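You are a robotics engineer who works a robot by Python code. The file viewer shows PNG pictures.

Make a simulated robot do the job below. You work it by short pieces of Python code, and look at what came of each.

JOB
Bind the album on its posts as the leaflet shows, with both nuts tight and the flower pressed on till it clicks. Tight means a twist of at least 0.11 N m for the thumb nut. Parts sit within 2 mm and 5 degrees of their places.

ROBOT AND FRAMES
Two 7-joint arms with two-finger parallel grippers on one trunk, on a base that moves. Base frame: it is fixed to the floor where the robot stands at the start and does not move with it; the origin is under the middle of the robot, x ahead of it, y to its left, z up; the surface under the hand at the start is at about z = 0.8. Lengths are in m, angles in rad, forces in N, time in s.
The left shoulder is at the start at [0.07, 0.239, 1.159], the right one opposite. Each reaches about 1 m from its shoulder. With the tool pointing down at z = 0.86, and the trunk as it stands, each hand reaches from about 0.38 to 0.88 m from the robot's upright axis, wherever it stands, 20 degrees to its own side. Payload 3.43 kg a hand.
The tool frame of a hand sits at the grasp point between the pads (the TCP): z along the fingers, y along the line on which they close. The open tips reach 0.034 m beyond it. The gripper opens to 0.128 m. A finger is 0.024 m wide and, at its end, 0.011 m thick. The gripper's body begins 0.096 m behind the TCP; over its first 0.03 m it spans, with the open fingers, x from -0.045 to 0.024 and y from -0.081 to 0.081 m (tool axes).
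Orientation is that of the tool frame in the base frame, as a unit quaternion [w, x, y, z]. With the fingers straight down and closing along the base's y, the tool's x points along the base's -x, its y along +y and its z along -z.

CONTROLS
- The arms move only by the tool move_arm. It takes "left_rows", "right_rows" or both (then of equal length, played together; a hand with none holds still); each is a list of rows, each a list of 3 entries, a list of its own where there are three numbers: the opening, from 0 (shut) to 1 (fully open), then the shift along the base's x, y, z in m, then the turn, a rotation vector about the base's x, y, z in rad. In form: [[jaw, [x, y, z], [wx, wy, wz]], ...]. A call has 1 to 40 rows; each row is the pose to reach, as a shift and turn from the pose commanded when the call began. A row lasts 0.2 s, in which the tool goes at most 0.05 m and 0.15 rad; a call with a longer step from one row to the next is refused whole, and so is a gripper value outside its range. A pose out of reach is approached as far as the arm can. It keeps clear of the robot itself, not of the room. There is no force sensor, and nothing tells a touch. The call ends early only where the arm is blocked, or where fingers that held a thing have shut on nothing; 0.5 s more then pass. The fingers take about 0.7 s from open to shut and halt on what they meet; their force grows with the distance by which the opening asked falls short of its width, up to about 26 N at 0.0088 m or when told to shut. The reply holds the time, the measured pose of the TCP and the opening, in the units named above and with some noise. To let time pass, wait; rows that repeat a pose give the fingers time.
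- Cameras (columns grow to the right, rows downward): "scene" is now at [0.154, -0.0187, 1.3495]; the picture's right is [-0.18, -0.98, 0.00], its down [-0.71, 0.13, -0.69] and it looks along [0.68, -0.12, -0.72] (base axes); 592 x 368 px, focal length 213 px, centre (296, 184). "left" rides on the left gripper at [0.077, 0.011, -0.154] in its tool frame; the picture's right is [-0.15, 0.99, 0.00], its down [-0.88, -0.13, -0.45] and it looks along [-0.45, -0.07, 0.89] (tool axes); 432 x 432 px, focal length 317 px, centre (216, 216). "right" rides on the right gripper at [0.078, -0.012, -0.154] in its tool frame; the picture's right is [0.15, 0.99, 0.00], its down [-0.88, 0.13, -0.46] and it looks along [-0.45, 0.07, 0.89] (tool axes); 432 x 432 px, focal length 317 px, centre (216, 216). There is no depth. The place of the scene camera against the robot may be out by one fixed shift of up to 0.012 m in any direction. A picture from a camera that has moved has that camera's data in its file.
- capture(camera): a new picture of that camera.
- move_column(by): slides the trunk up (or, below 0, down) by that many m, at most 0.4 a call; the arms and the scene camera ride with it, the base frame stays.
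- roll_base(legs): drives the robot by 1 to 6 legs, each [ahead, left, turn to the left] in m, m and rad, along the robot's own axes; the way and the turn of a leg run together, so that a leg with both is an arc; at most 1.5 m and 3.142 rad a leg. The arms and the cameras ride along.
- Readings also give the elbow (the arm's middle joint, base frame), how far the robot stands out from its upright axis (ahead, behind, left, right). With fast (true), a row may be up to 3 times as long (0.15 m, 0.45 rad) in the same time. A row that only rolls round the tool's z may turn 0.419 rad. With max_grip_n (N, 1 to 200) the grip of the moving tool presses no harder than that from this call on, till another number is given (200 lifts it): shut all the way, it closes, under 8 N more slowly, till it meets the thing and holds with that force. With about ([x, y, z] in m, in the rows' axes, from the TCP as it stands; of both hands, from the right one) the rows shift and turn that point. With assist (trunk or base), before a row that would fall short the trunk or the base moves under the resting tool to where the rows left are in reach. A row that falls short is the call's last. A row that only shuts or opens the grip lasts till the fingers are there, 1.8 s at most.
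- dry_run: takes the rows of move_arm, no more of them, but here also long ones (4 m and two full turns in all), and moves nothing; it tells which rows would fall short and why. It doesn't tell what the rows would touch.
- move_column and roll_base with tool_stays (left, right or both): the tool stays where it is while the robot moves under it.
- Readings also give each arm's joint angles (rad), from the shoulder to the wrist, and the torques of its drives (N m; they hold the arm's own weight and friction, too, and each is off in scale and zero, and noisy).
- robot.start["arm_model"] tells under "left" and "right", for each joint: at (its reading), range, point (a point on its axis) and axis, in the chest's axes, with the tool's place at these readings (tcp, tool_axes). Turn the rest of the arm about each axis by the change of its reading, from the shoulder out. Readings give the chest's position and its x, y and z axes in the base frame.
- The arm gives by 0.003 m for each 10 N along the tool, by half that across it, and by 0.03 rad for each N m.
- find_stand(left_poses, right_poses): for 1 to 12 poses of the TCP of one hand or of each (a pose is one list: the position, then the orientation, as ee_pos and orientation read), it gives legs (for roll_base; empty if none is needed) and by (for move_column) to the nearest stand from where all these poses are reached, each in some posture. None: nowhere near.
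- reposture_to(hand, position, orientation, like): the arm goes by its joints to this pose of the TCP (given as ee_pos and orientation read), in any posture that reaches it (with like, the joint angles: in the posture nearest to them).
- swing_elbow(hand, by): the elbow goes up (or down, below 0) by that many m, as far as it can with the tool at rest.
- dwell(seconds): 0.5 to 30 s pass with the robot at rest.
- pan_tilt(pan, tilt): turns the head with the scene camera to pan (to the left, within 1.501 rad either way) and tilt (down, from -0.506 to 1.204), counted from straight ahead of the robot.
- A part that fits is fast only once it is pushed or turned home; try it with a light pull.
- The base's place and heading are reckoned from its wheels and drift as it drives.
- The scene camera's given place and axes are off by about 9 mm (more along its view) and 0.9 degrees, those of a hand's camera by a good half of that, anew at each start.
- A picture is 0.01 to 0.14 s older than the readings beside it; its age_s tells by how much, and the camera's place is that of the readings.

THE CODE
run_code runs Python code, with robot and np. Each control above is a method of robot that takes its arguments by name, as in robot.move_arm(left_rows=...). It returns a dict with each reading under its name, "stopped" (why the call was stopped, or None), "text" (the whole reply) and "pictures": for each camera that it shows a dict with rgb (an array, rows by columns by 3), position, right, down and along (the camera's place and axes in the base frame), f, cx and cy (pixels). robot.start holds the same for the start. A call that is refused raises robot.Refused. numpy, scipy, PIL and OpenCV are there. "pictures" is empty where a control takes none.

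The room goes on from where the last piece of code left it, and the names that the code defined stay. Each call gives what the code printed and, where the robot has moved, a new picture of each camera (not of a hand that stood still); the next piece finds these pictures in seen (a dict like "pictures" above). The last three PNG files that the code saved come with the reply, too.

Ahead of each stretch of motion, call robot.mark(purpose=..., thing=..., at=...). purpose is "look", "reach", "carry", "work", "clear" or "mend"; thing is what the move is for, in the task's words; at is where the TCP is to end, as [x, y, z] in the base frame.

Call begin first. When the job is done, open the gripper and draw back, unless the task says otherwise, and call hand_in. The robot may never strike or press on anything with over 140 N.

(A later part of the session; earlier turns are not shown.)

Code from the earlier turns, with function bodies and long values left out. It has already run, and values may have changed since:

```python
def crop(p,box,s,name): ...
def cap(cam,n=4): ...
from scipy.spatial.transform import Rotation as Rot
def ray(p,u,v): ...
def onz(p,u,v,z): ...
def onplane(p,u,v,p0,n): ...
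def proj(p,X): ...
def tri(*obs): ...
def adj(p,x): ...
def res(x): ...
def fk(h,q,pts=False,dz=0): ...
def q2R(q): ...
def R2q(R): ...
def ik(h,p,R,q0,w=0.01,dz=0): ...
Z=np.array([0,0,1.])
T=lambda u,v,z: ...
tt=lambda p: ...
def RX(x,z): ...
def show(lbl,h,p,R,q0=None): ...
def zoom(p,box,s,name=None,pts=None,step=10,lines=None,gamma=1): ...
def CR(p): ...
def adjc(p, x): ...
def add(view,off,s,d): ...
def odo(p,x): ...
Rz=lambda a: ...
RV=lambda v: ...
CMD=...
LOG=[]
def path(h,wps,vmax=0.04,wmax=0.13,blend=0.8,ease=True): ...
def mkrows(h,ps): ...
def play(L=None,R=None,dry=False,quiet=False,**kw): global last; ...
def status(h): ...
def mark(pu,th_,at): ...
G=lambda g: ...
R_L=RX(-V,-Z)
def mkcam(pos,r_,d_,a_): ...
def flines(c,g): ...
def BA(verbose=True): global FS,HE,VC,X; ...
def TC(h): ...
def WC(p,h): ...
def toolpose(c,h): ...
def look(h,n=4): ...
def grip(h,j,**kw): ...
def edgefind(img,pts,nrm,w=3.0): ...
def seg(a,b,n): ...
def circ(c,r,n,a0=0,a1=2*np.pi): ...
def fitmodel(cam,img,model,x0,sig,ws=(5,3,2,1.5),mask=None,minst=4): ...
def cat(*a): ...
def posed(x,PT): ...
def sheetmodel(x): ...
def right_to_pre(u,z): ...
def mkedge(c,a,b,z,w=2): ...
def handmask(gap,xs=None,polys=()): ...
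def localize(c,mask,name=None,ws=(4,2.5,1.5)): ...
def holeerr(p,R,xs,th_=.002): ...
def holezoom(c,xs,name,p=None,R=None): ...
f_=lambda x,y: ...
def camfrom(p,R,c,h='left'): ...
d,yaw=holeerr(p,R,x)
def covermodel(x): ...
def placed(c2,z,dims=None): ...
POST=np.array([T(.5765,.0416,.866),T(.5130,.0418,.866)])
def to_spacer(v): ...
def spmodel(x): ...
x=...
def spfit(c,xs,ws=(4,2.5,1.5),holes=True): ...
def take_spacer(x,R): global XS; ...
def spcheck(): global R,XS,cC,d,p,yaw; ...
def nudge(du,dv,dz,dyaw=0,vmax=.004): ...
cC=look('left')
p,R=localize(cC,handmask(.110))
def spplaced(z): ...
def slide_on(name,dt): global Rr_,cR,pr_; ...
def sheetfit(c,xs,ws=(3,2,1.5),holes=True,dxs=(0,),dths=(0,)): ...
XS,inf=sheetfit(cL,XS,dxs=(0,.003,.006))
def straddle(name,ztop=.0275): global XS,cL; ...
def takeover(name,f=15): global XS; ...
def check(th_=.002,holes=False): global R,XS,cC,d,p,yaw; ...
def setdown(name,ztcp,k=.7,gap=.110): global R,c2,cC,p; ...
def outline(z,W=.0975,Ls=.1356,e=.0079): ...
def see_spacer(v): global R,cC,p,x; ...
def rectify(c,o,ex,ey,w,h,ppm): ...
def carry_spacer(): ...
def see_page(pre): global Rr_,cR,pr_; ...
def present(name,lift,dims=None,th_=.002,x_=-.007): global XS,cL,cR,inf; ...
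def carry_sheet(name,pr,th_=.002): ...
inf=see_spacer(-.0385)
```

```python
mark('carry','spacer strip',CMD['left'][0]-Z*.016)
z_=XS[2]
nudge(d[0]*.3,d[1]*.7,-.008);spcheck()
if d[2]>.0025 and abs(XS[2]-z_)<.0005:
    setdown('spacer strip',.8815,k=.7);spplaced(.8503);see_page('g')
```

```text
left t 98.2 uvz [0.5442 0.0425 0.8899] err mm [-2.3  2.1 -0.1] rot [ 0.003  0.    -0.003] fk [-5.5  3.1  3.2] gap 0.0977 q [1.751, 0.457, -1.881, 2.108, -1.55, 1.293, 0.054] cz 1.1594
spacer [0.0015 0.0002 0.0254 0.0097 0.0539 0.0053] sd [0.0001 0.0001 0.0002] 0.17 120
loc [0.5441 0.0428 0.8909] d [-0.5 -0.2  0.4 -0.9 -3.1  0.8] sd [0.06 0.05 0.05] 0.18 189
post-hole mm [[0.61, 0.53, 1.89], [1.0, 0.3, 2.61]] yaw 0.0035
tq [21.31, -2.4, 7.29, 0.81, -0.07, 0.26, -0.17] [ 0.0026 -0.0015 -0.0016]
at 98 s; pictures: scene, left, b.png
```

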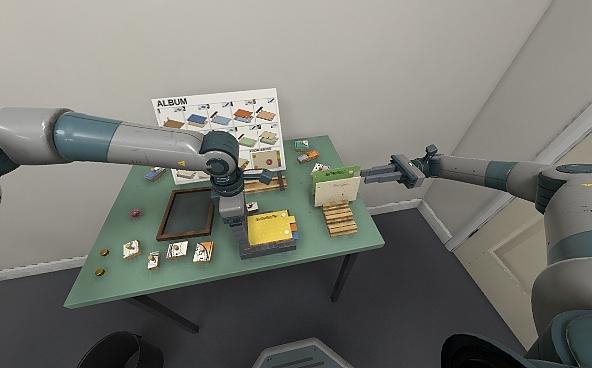

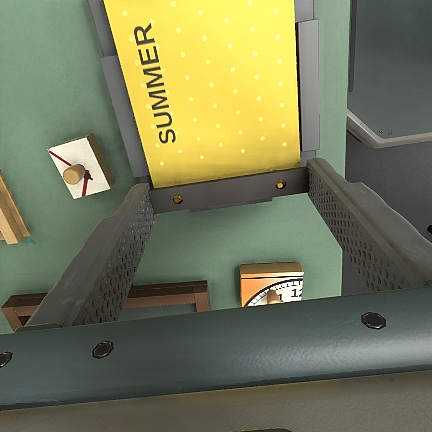

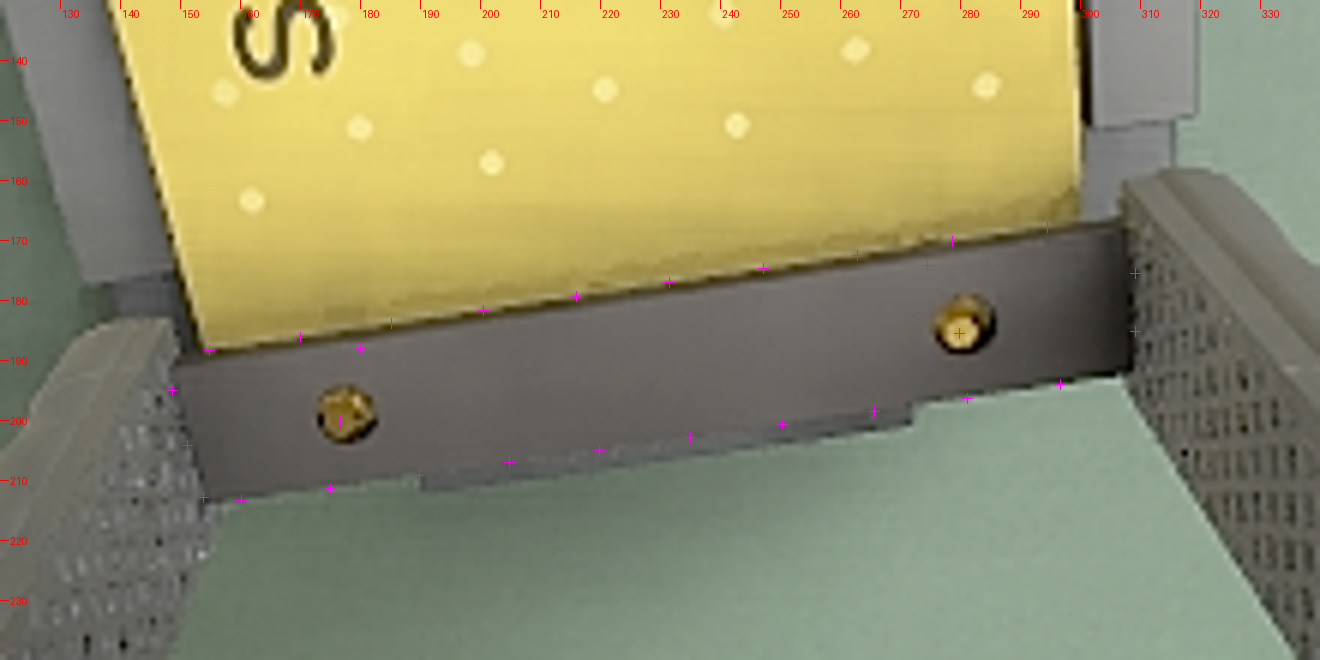

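```python
setdown('spacer strip',.882,k=.7);spplaced(.8503);see_page('g')
```

```text
left t 99.5 uvz [0.5458 0.0406 0.8809] err mm [-1.2 -0.2 -0.2] rot [ 0.003  0.    -0.003] fk [-5.6  2.5  1.8] gap 0.0977 q [1.733, 0.454, -1.89, 2.103, -1.571, 1.286, 0.059] cz 1.1594
left t 100.2 uvz [0.5461 0.0412 0.8807] err mm [-0.9  0.4 -0.4] rot [ 0.003  0.    -0.004] fk [-5.3  3.3  1.9] gap 0.1095 q [1.733, 0.456, -1.89, 2.103, -1.571, 1.286, 0.056] cz 1.1594
loc [0.5451 0.0431 0.881 ] d [ 0.4  0.5 -1.6 -1.4 -3.8  1. ] sd [0.05 0.04 0.04] 0.17 223
spacer [ 0.0013  0.0006  0.0313 -0.001   0.0072  0.0003] sd [0.0001 0.0001 0.0002] 0.19 120
spacer at [0.5445 0.0418 0.8497]
[ 0.6457 -0.3858  0.8873] cmd [ 0.6474 -0.385   0.8884]
gTL [0.0497 0.001  0.2053]
gTR [0.0483 0.0013 0.0515]
gBL [-0.0475  0.001   0.2053]
gBR [-0.0493  0.0024  0.0711]
at 100 s; pictures: scene, left, b.png, a.png
```

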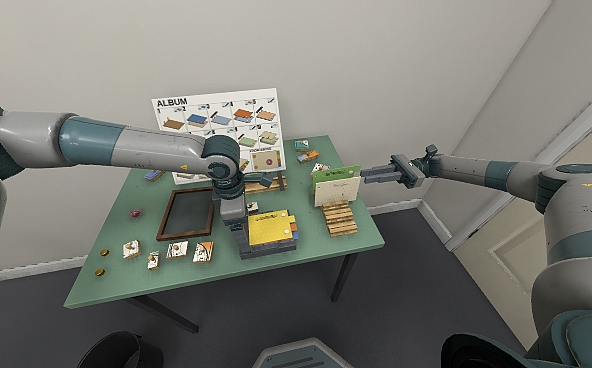

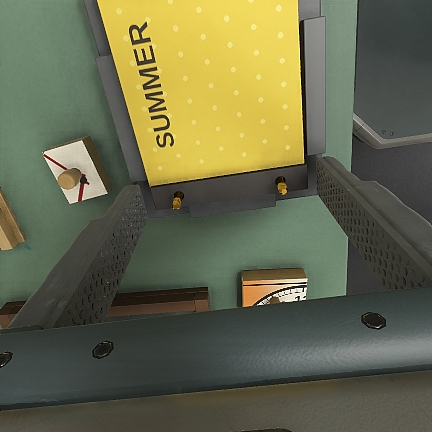

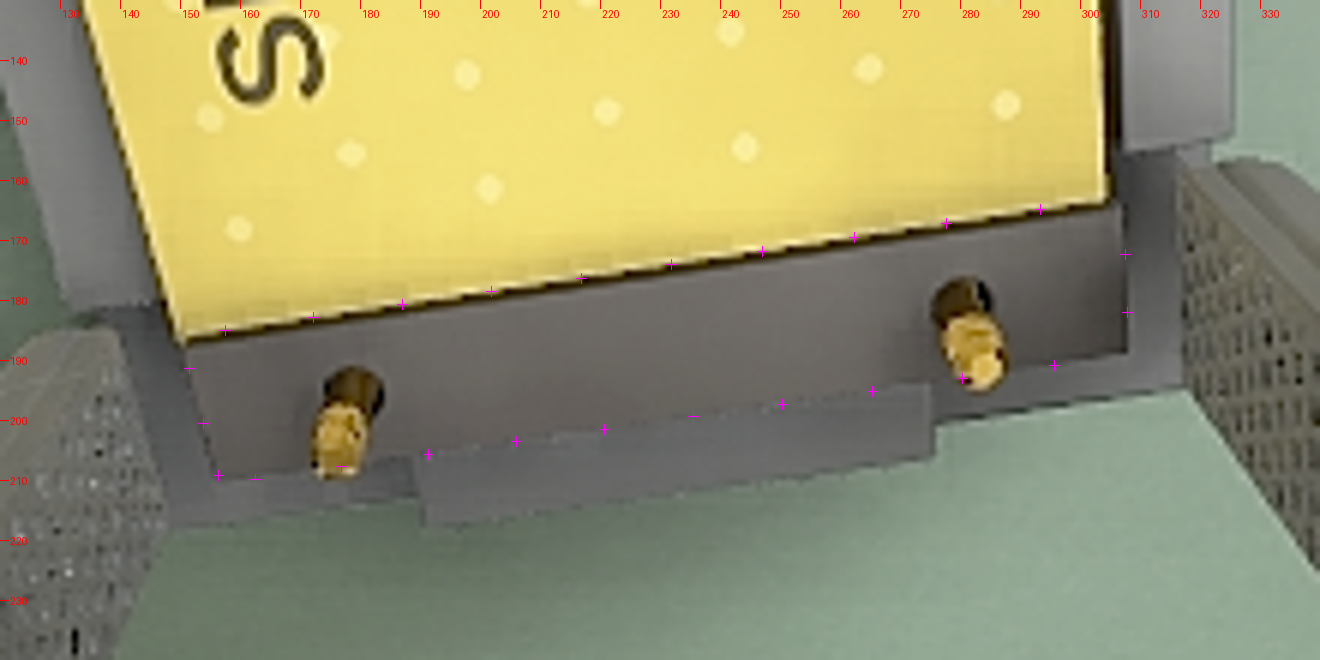

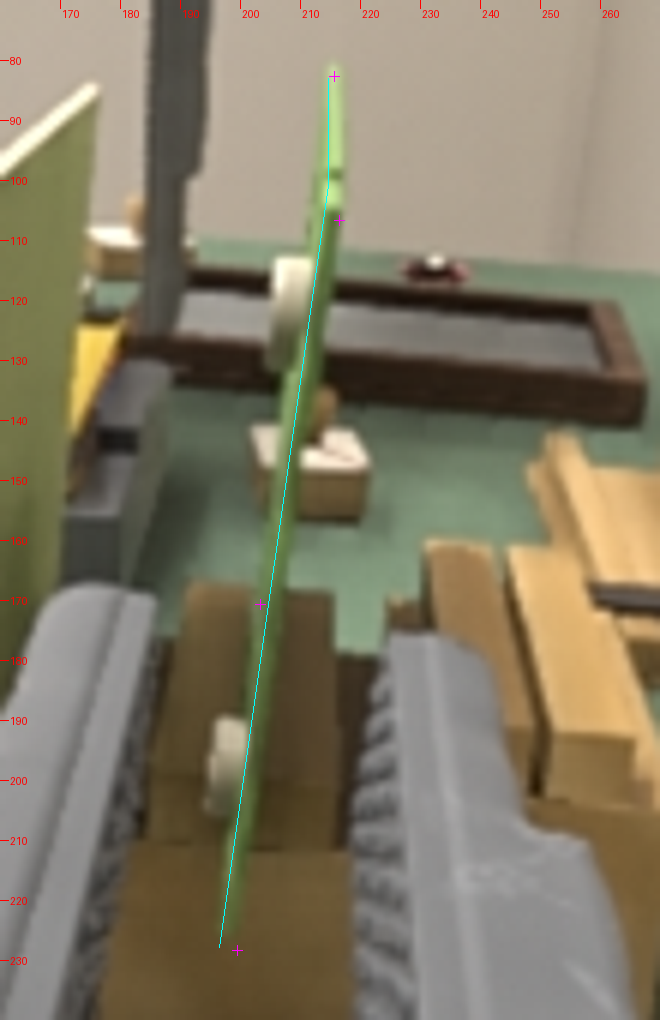

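```python
slide_on('green page',[.0003,.0002,.0645])
```

```text
left t 102.3 uvz [ 0.5448 -0.0708  1.0964] err mm [-0.7  1.2 -3.6] rot [ 0.004  0.002 -0.003] fk [-5.   3.9  0.1] gap 0.1218 q [2.023, 0.218, -1.627, 1.824, -1.133, 1.51, 0.014] cz 1.159
right t 102.3 uvz [ 0.6478 -0.3201  0.8889] err mm [0.2 0.4 0.2] rot [ 0.003  0.009 -0.   ] fk [-3.1  1.3  6.5] gap 0.0165 q [1.241, 1.018, -1.81, 1.323, 0.127, 1.286, -2.07] cz 1.159
[ 0.6481 -0.322   0.8882]
at 102 s; pictures: scene, right, left, a.png
```

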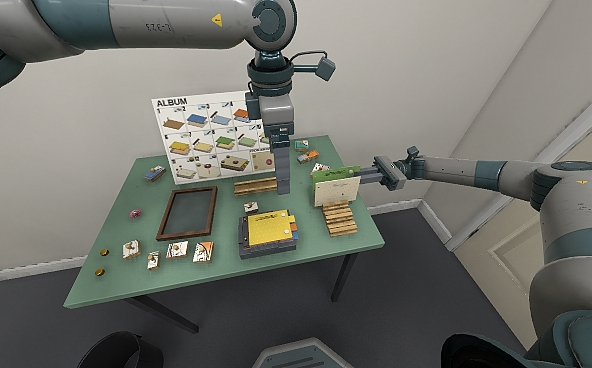

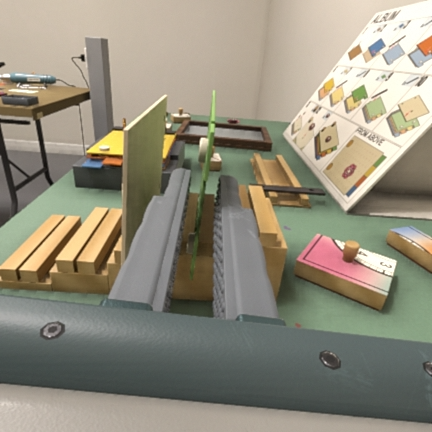

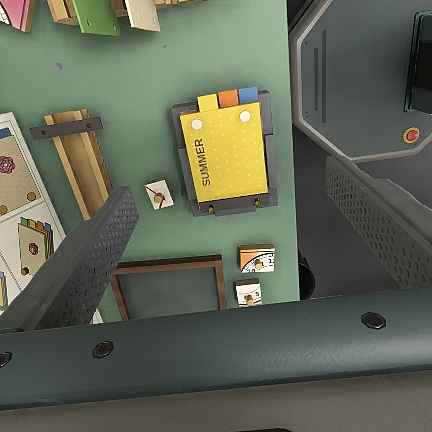

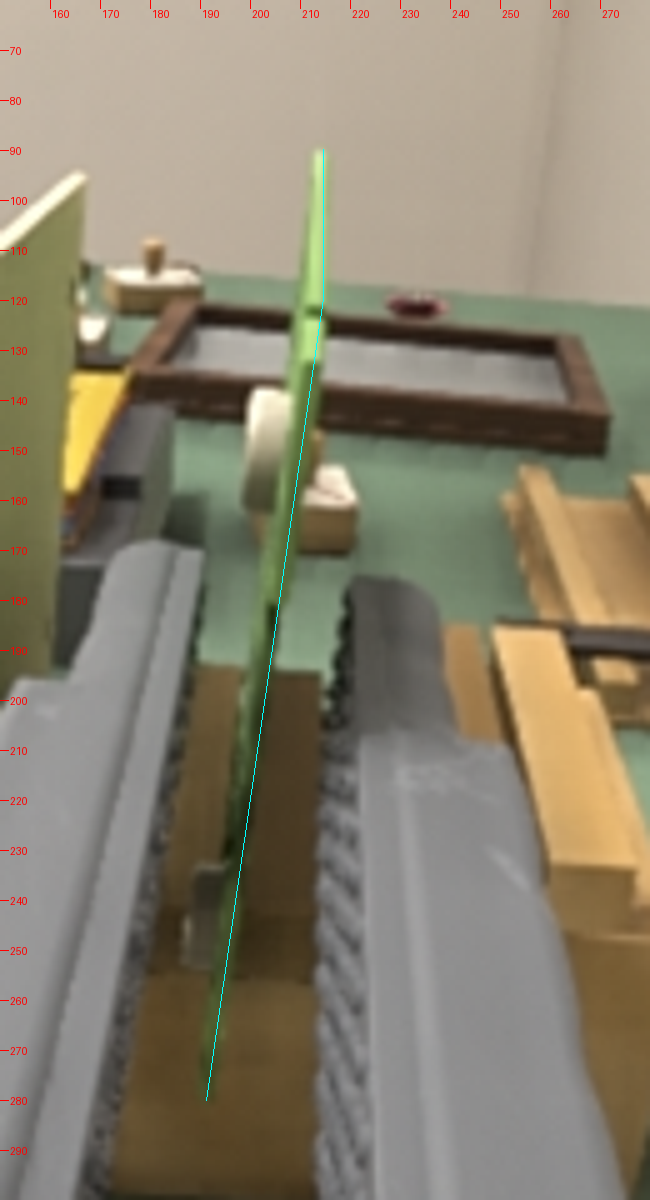

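```python
present('green page',.125)
if inf['n']>145 and inf['med']<.2 and abs(XS[1])<.004:
    XS[2]+=.0012
    straddle('green page',.028)
```

```text
right t 103.3 uvz [ 0.6477 -0.3199  0.889 ] err mm [0.1 0.6 0.3] rot [0.001 0.    0.002] fk [-3.7  2.   6.2] gap 0.0009 q [1.239, 1.018, -1.808, 1.325, 0.126, 1.285, -2.072] cz 1.159
right t 107.3 uvz [ 0.5427 -0.1946  1.0315] err mm [-1.3 -1.1  1.5] rot [ 0.     0.    -0.003] fk [-4.9  0.8  3.3] gap 0.0009 q [1.7, 1.161, -2.112, 2.058, 0.3, 0.752, -0.6] cz 1.1591
sheet [-0.0083  0.0018  0.065   0.0025  0.0075  0.0026] 0.12 165
left t 108.4 uvz [ 0.5423 -0.0713  1.0613] err mm [-1.4 -0.5 -0.5] rot [0.003 0.003 0.   ] fk [-5.6  2.7  0.8] gap 0.1105 q [1.974, 0.218, -1.66, 1.871, -1.192, 1.463, 0.047] cz 1.1591
sheet [-0.008  -0.      0.0304  0.0021  0.013   0.0026] 0.17 161
at 108 s; pictures: scene, right, left, a.png, b.png
```

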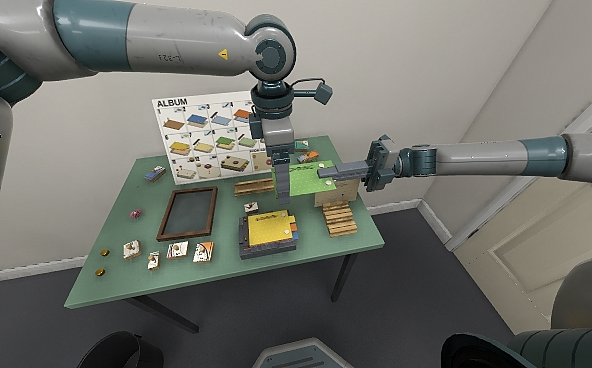

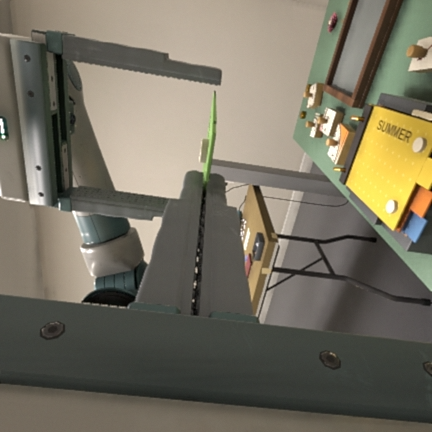

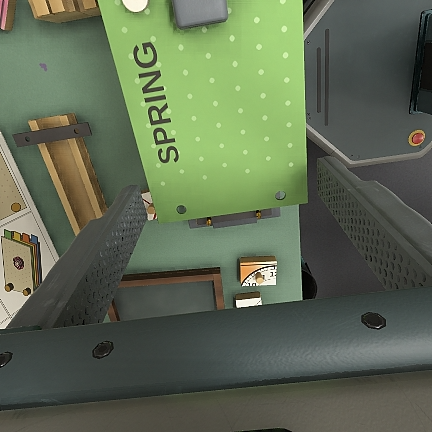

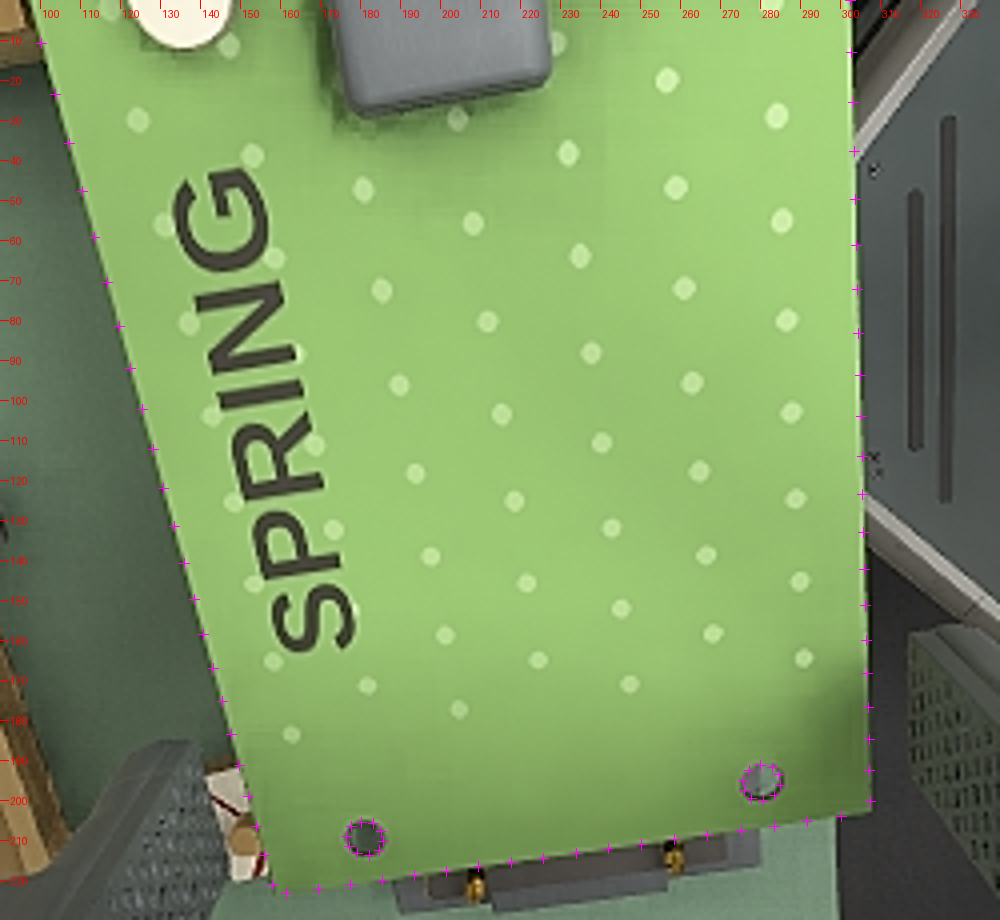

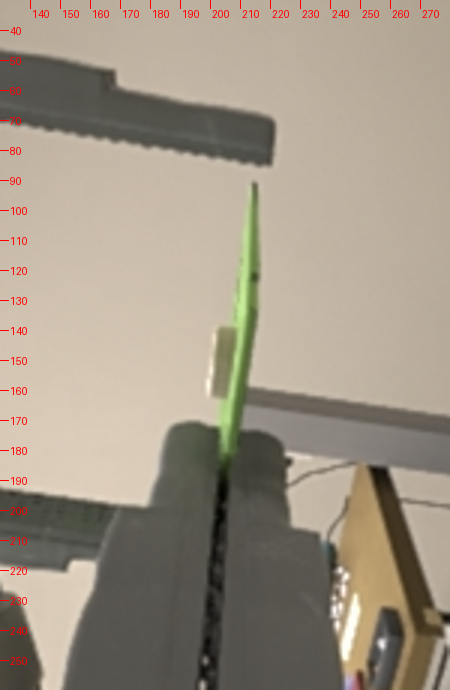

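```python
play(L=path('left',[(CMD['left'][0]-Z*.002,None,G(.105))]))
XS[2]-=.002
takeover('green page');carry_sheet('green page',right_to_pre(.605,.880));check()
```

```text
left t 109.2 uvz [ 0.5442 -0.0699  1.0585] err mm [ 0.5  0.8 -1.3] rot [0.005 0.003 0.   ] fk [-5.   2.7  0.5] gap 0.1054 q [1.97, 0.218, -1.662, 1.871, -1.196, 1.461, 0.047] cz 1.1591
left t 110.0 uvz [ 0.5439 -0.0698  1.0581] err mm [ 0.2  0.9 -1.7] rot [-0.     0.003  0.   ] fk [-5.3  2.9  0.8] gap 0.0977 q [1.97, 0.222, -1.66, 1.878, -1.201, 1.456, 0.051] cz 1.159
right t 110.6 uvz [ 0.5421 -0.194   1.0314] err mm [-1.9 -0.5  1.4] rot [ 0.     0.    -0.003] fk [-4.9  0.8  3.3] gap 0.022 q [1.7, 1.161, -2.112, 2.058, 0.3, 0.752, -0.6] cz 1.1591
sheet [-0.0078  0.0001  0.0276  0.002   0.0064  0.0009] 0.19 159
left t 114.6 uvz [0.546  0.0337 0.8975] err mm [-0.4  2.2 -0.3] rot [-0.     0.003 -0.004] fk [-3.6  3.7  3.5] gap 0.0977 q [1.761, 0.44, -1.868, 2.094, -1.529, 1.299, 0.056] cz 1.1586
right t 114.6 uvz [ 0.6029 -0.3862  0.8793] err mm [-2.1 -1.2 -0.7] rot [ 0.004  0.002 -0.002] fk [-4.3  0.6  4.1] gap 0.022 q [1.278, 1.115, -1.946, 1.309, 0.164, 1.41, -2.164] cz 1.1586
sheet [-0.0077  0.0001  0.0275 -0.003   0.0057 -0.0002] 0.1 120
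loc [0.5455 0.0338 0.8992] d [-0.5 -0.2  0.1 -0.2 -2.8  0.9] sd [0.07 0.07 0.05] 0.19 173
post-hole mm [[-0.92, 0.1, -4.63], [-0.58, 0.19, -4.69]] yaw -0.0013
tq [21.77, -2.55, 7.66, 0.74, 0.06, 0.37, -0.27] [ 0.0003 -0.0021 -0.002 ]
at 115 s; pictures: scene, right, left, b.png
```

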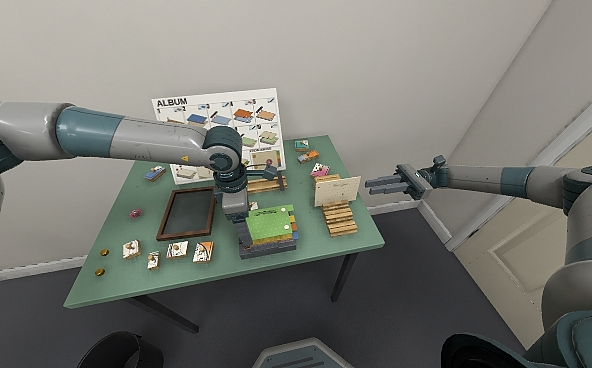

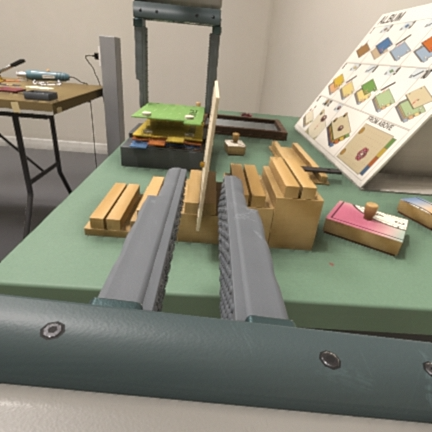

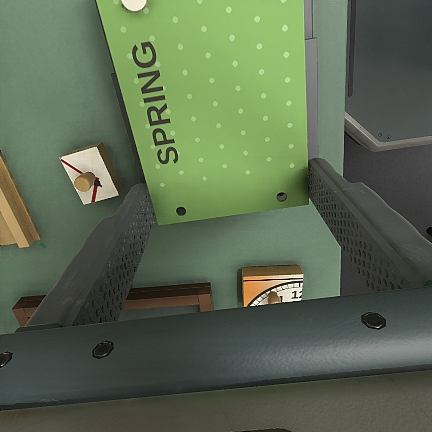

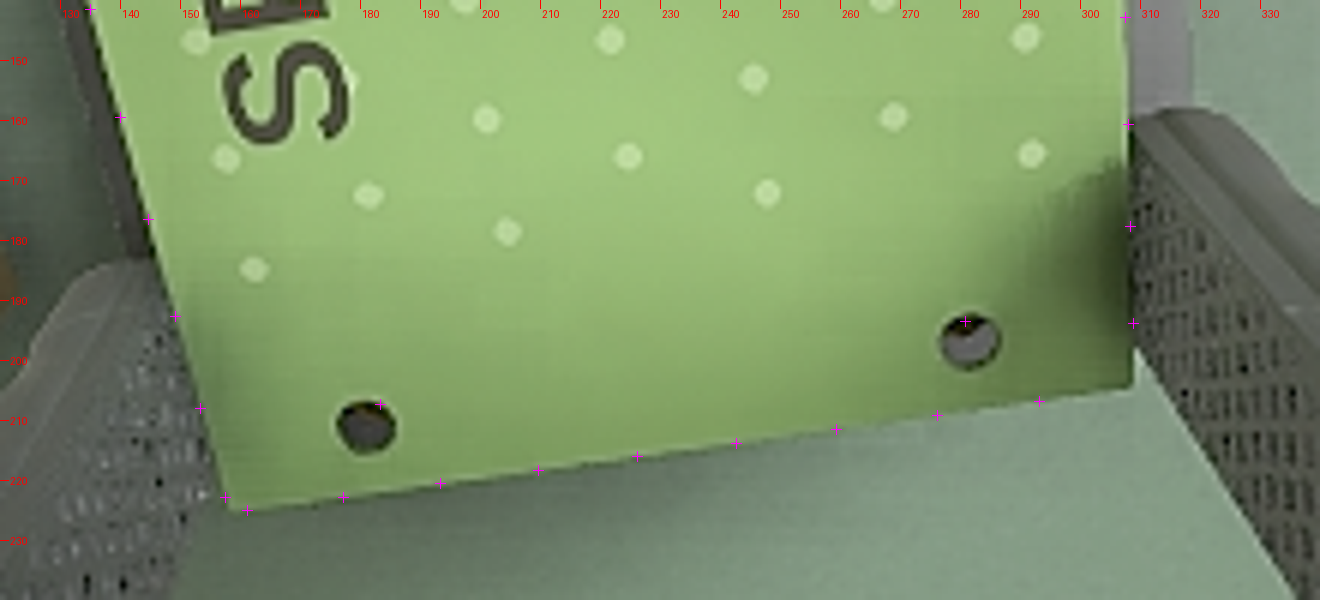

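```python
mark('carry','green page',CMD['left'][0]-Z*.014)
nudge(d[0]*.8,d[1],-.009);check()
```

```text
left t 115.7 uvz [0.5455 0.0325 0.8893] err mm [-0.3  0.8  0.5] rot [-0.     0.003 -0.004] fk [-4.5  2.2  3.2] gap 0.0977 q [1.745, 0.435, -1.876, 2.094, -1.548, 1.292, 0.063] cz 1.1586
sheet [-0.0078  0.0001  0.0275 -0.0035  0.0055 -0.0005] 0.11 121
loc [0.5446 0.0331 0.89  ] d [ 0.   0.6 -0.5 -0.4 -3.  -0. ] sd [0.06 0.05 0.05] 0.2 212
post-hole mm [[0.09, 0.74, 4.62], [0.44, 0.8, 4.46]] yaw -0.0009
tq [21.11, -3.25, 7.16, 1.33, -0.12, 0.21, -0.2] [ 0.0006 -0.001  -0.0028]
at 116 s; pictures: scene, left, b.png
```

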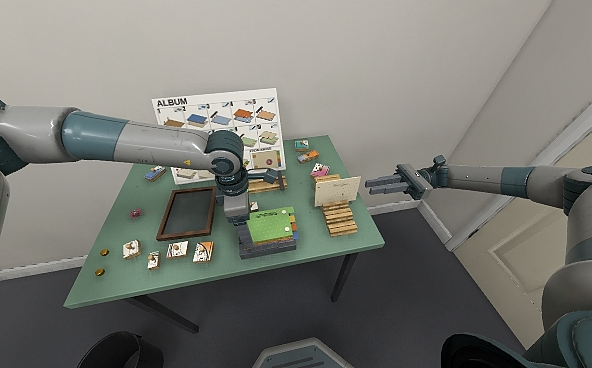

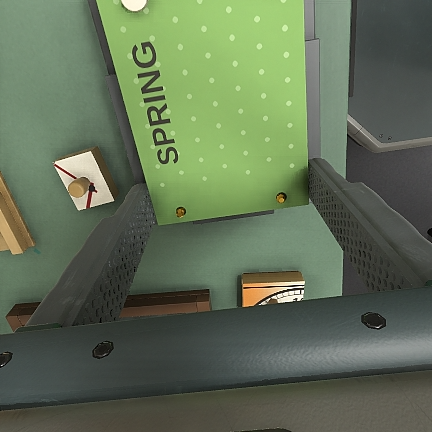

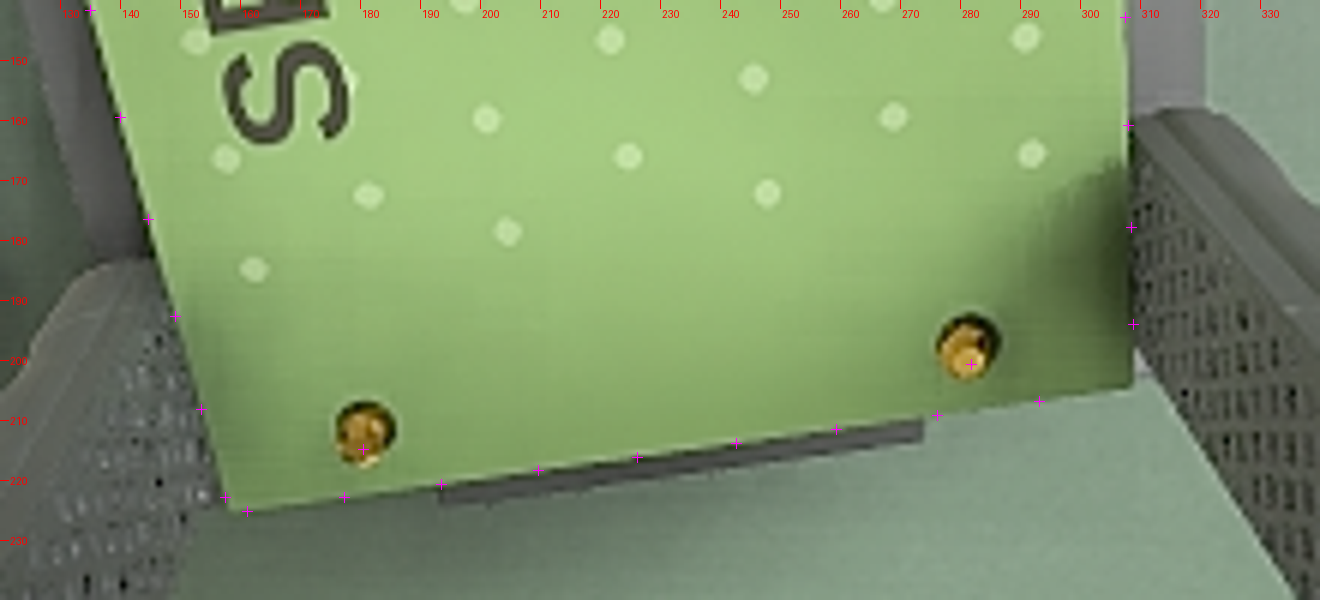

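```python
setdown('green page',.8853,k=.8)
zoom(cC,(80,0,350,260),4,'a.png',lines=[outline(.852)]);zoom(look('right'),(110,95,220,175),10,'b.png')
```

```text
left t 116.4 uvz [0.5443 0.0324 0.8864] err mm [-1.7  0.   2.3] rot [-0.003 -0.    -0.004] fk [-5.9  2.8  4.5] gap 0.0977 q [1.74, 0.438, -1.88, 2.1, -1.559, 1.288, 0.068] cz 1.1588
left t 117.0 uvz [0.5445 0.0332 0.884 ] err mm [-1.4  0.9 -0.1] rot [-0.002  0.001 -0.004] fk [-4.9  2.6  3. ] gap 0.1096 q [1.737, 0.438, -1.881, 2.098, -1.564, 1.286, 0.068] cz 1.1585
loc [0.5443 0.0345 0.8838] d [ 0.8  0.  -0.6 -3.2 -3.6 -0.1] sd [0.05 0.04 0.04] 0.19 243
at 117 s; pictures: scene, left, a.png, b.png
```

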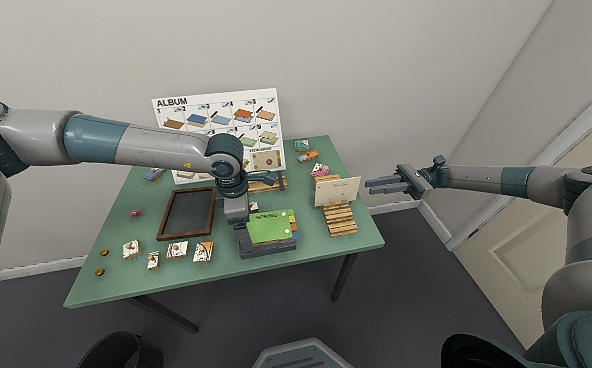

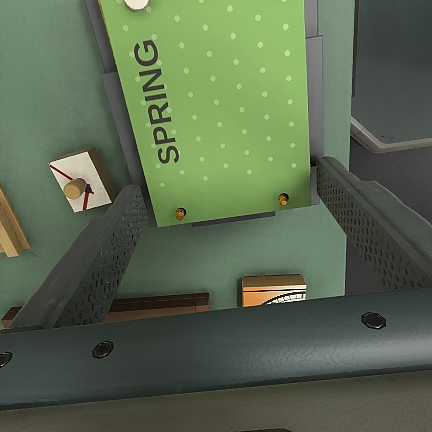

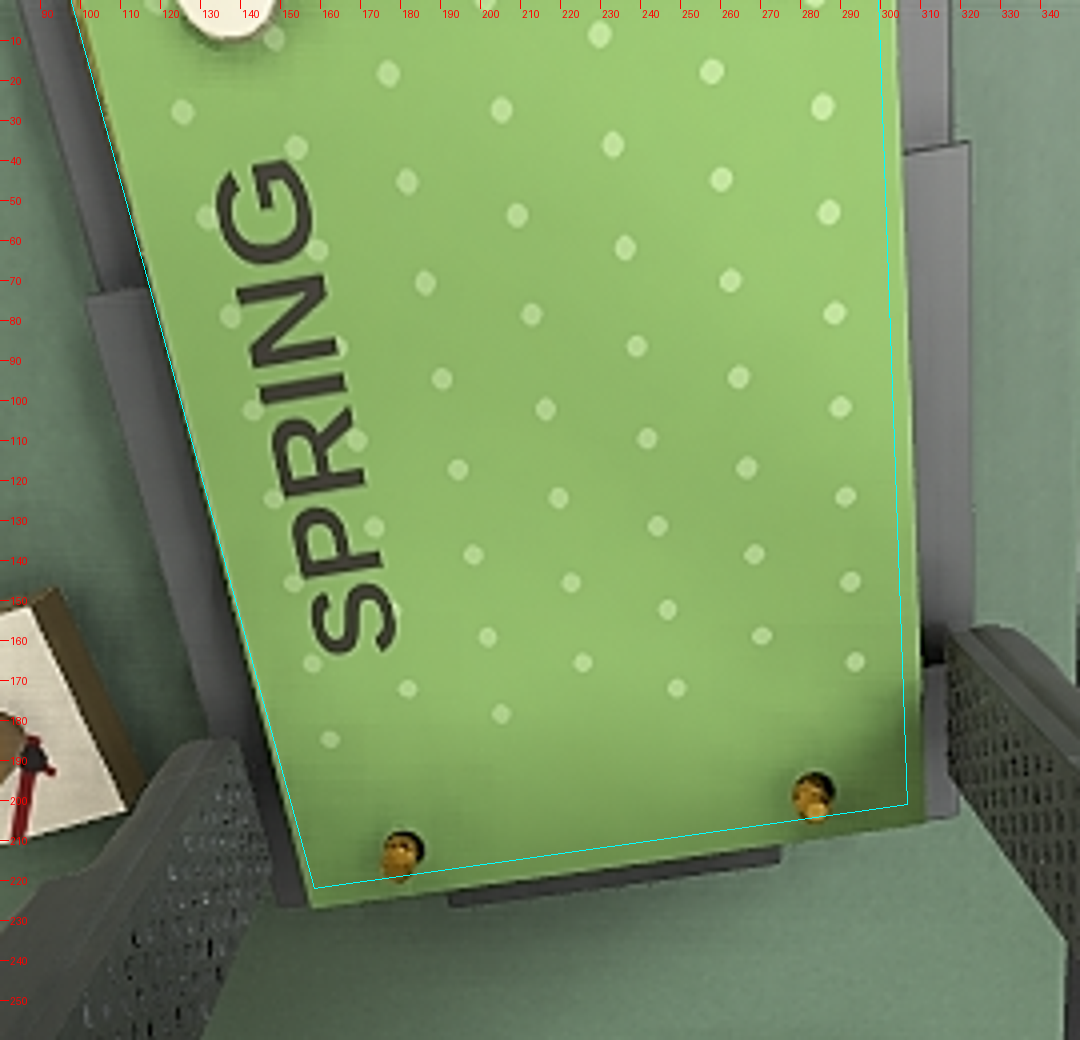

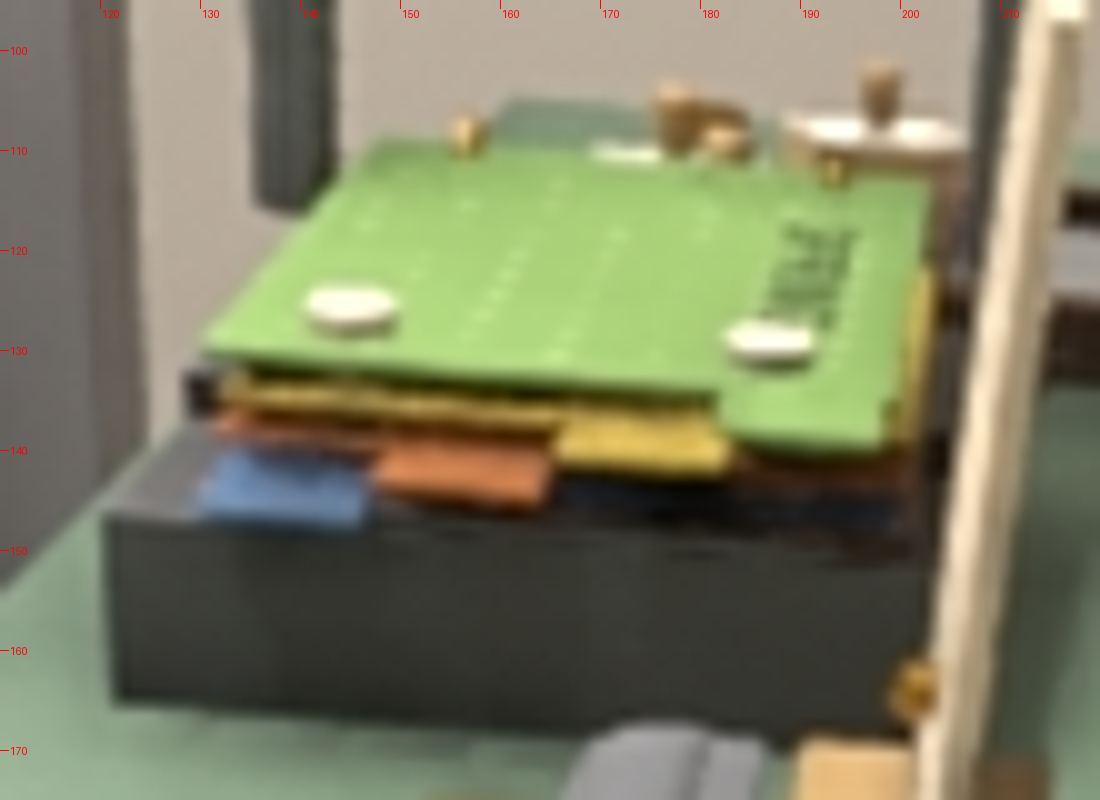

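```python
def worldsheet(xs0,dths=(0,)):
    x,inf=sheetfit(cC,xs0,holes=False,dths=dths)
    print('world origin',tt(p+R@x[:3]),'rot',tt(Rot.from_matrix(R@RV(x[3:6])@R_L.T).as_rotvec()));holeerr(p,R,x);return x,inf
x0=XS.copy();x0[1]=.001;x0[2]=.026
x,inf=worldsheet(x0,dths=(0,-.03,-.06))
zoom(cC,(80,0,350,260),4,'a.png',pts=inf['uv']);holezoom(cC,x,'b.png',p,R)
for r_,_ in LOG[-3:]: print(r_['left_joint torques'])
```

```text
sheet [-0.007   0.0007  0.0241  0.0006 -0.0519  0.0016] 0.1 120
world origin [0.5437 0.0415 0.8596] rot [ 0.05   -0.0036 -0.0035]
post-hole mm [[0.88, 0.19, 7.26], [1.22, 0.16, 7.48]] yaw 0.0005
[21.11, -3.25, 7.16, 1.33, -0.12, 0.21, -0.2]
[19.39, -1.68, 5.04, 1.2, -0.03, 0.64, -0.29]
[21.97, -2.98, 7.12, 2.29, 0.02, 0.34, -0.17]
at 117 s; pictures: a.png, b.png
```

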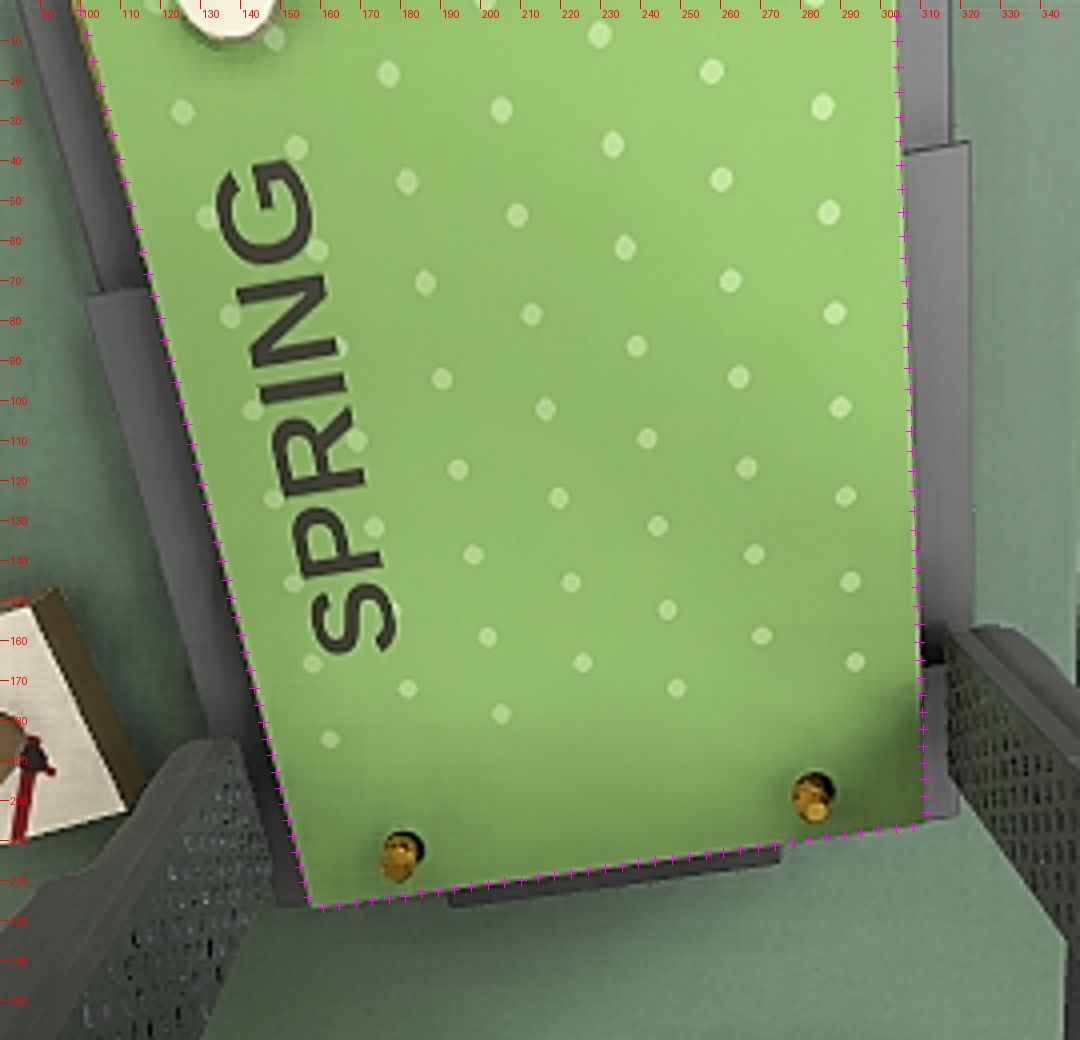

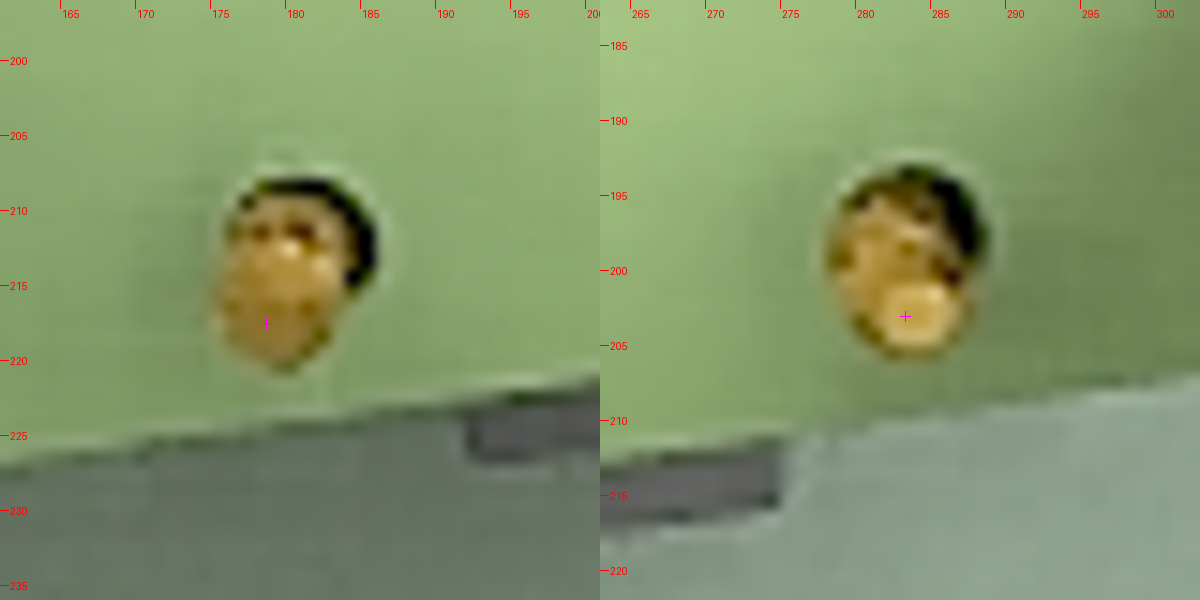

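```python
mark('mend','green page',CMD['left'][0]+T(.0006,0,.003))
play(L=path('left',[(CMD['left'][0]+T(.0006,0,.003),None,G(.104))]))
grip('left',0.0,max_grip_n=15)
XS=x.copy();XS[1]=0;XS[2]+=.003
cC=look('left');XS,inf=sheetfit(cC,XS,holes=False,dths=(0,.03));check()
```

```text
left t 117.6 uvz [0.5459 0.0343 0.8865] err mm [-0.6  2.  -0.6] rot [-0.     0.003 -0.004] fk [-4.9  4.6  2.3] gap 0.1036 q [1.74, 0.442, -1.878, 2.096, -1.555, 1.292, 0.061] cz 1.1586
left t 119.7 uvz [0.5459 0.0338 0.8867] err mm [-0.6  1.5 -0.4] rot [ 0.004  0.002 -0.004] fk [-4.6  3.9  3. ] gap 0.0679 q [1.742, 0.438, -1.878, 2.094, -1.553, 1.295, 0.061] cz 1.1586
sheet [-0.01   -0.0007  0.035  -0.0113  0.01    0.0006] 0.13 97
sheet [-0.01   -0.0007  0.0351 -0.018   0.0113  0.0003] 0.12 93
loc [0.545  0.0349 0.8875] d [-0.1  0.2  0.2  0.6 -2.8  1. ] sd [0.05 0.05 0.04] 0.19 221
post-hole mm [[-1.17, -3.34, 15.15], [-0.84, -3.38, 14.0]] yaw 0.0007
tq [22.26, -2.09, 7.74, 1.31, 0.11, 0.53, -0.28] [ 0.0039  0.0001 -0.0035]
at 120 s; pictures: scene, left, b.png
```

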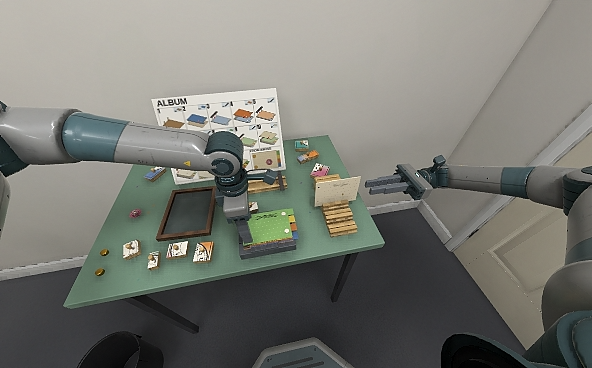

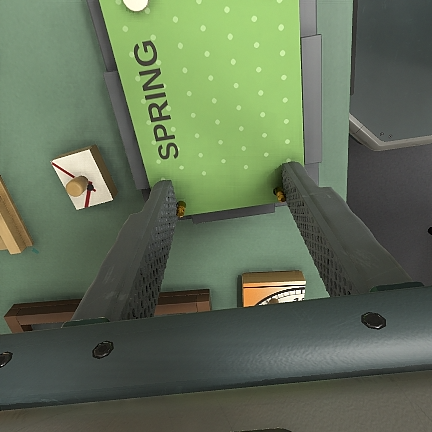

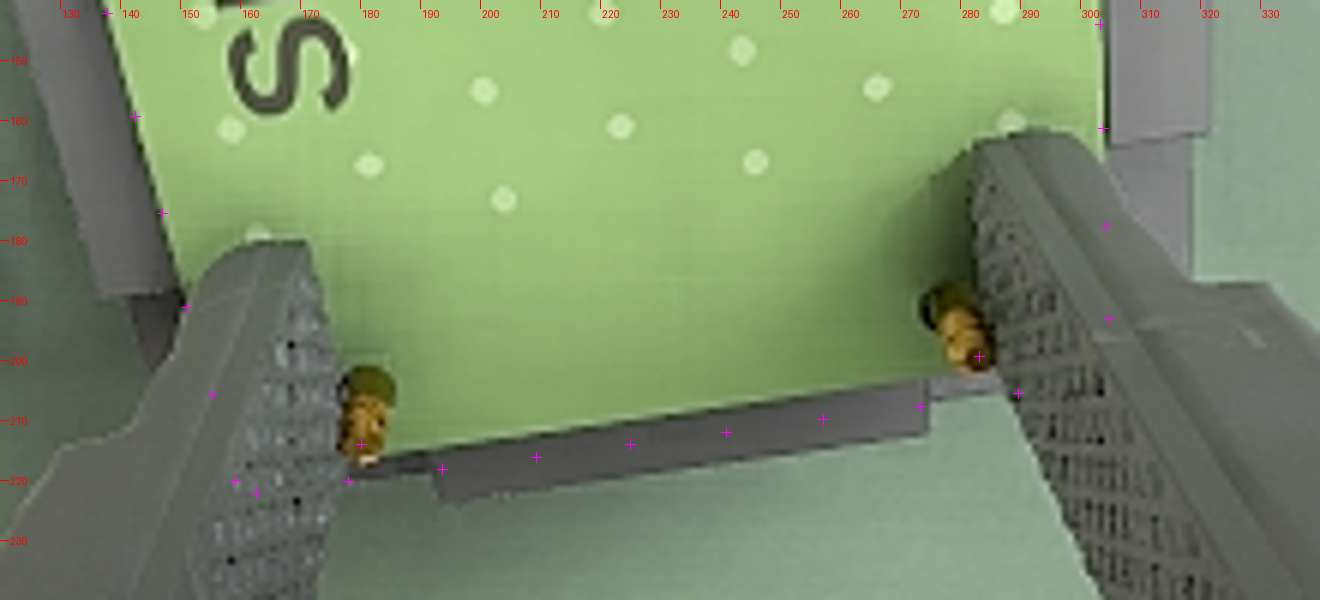

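```python
mark('clear','green page',CMD['left'][0]);grip('left',G(.110))
cC=look('left');p,R=localize(cC,handmask(.11));c2=camfrom(p,R,cC)
x0=XS.copy();x0[:6]=np.r_[(T(.5448,.0417,.852)-p)@R,0,0,0];x,inf=worldsheet(x0)
zoom(cC,(80,0,350,260),4,'a.png',lines=[outline(.852)],pts=proj(c2,POST));zoom(look('right'),(110,95,220,175),10,'b.png')
```

```text
left t 120.5 uvz [0.5454 0.0333 0.8882] err mm [-1.1  1.   1.1] rot [ 0.007  0.005 -0.004] fk [-4.7  3.2  3.7] gap 0.1102 q [1.742, 0.436, -1.876, 2.091, -1.548, 1.297, 0.059] cz 1.1586
loc [0.5453 0.0345 0.888 ] d [ 0.3 -0.3  0.3  0.1 -2.4  1.9] sd [0.05 0.05 0.04] 0.18 244
sheet [-0.0075 -0.0003  0.0356  0.0041  0.0124 -0.0001] 0.1 122
world origin [0.5455 0.0421 0.8524] rot [-0.0073 -0.0024 -0.0036]
post-hole mm [[-0.9, -0.42, 14.53], [-0.56, -0.46, 14.68]] yaw 0.0005
at 121 s; pictures: scene, left, a.png, b.png
```

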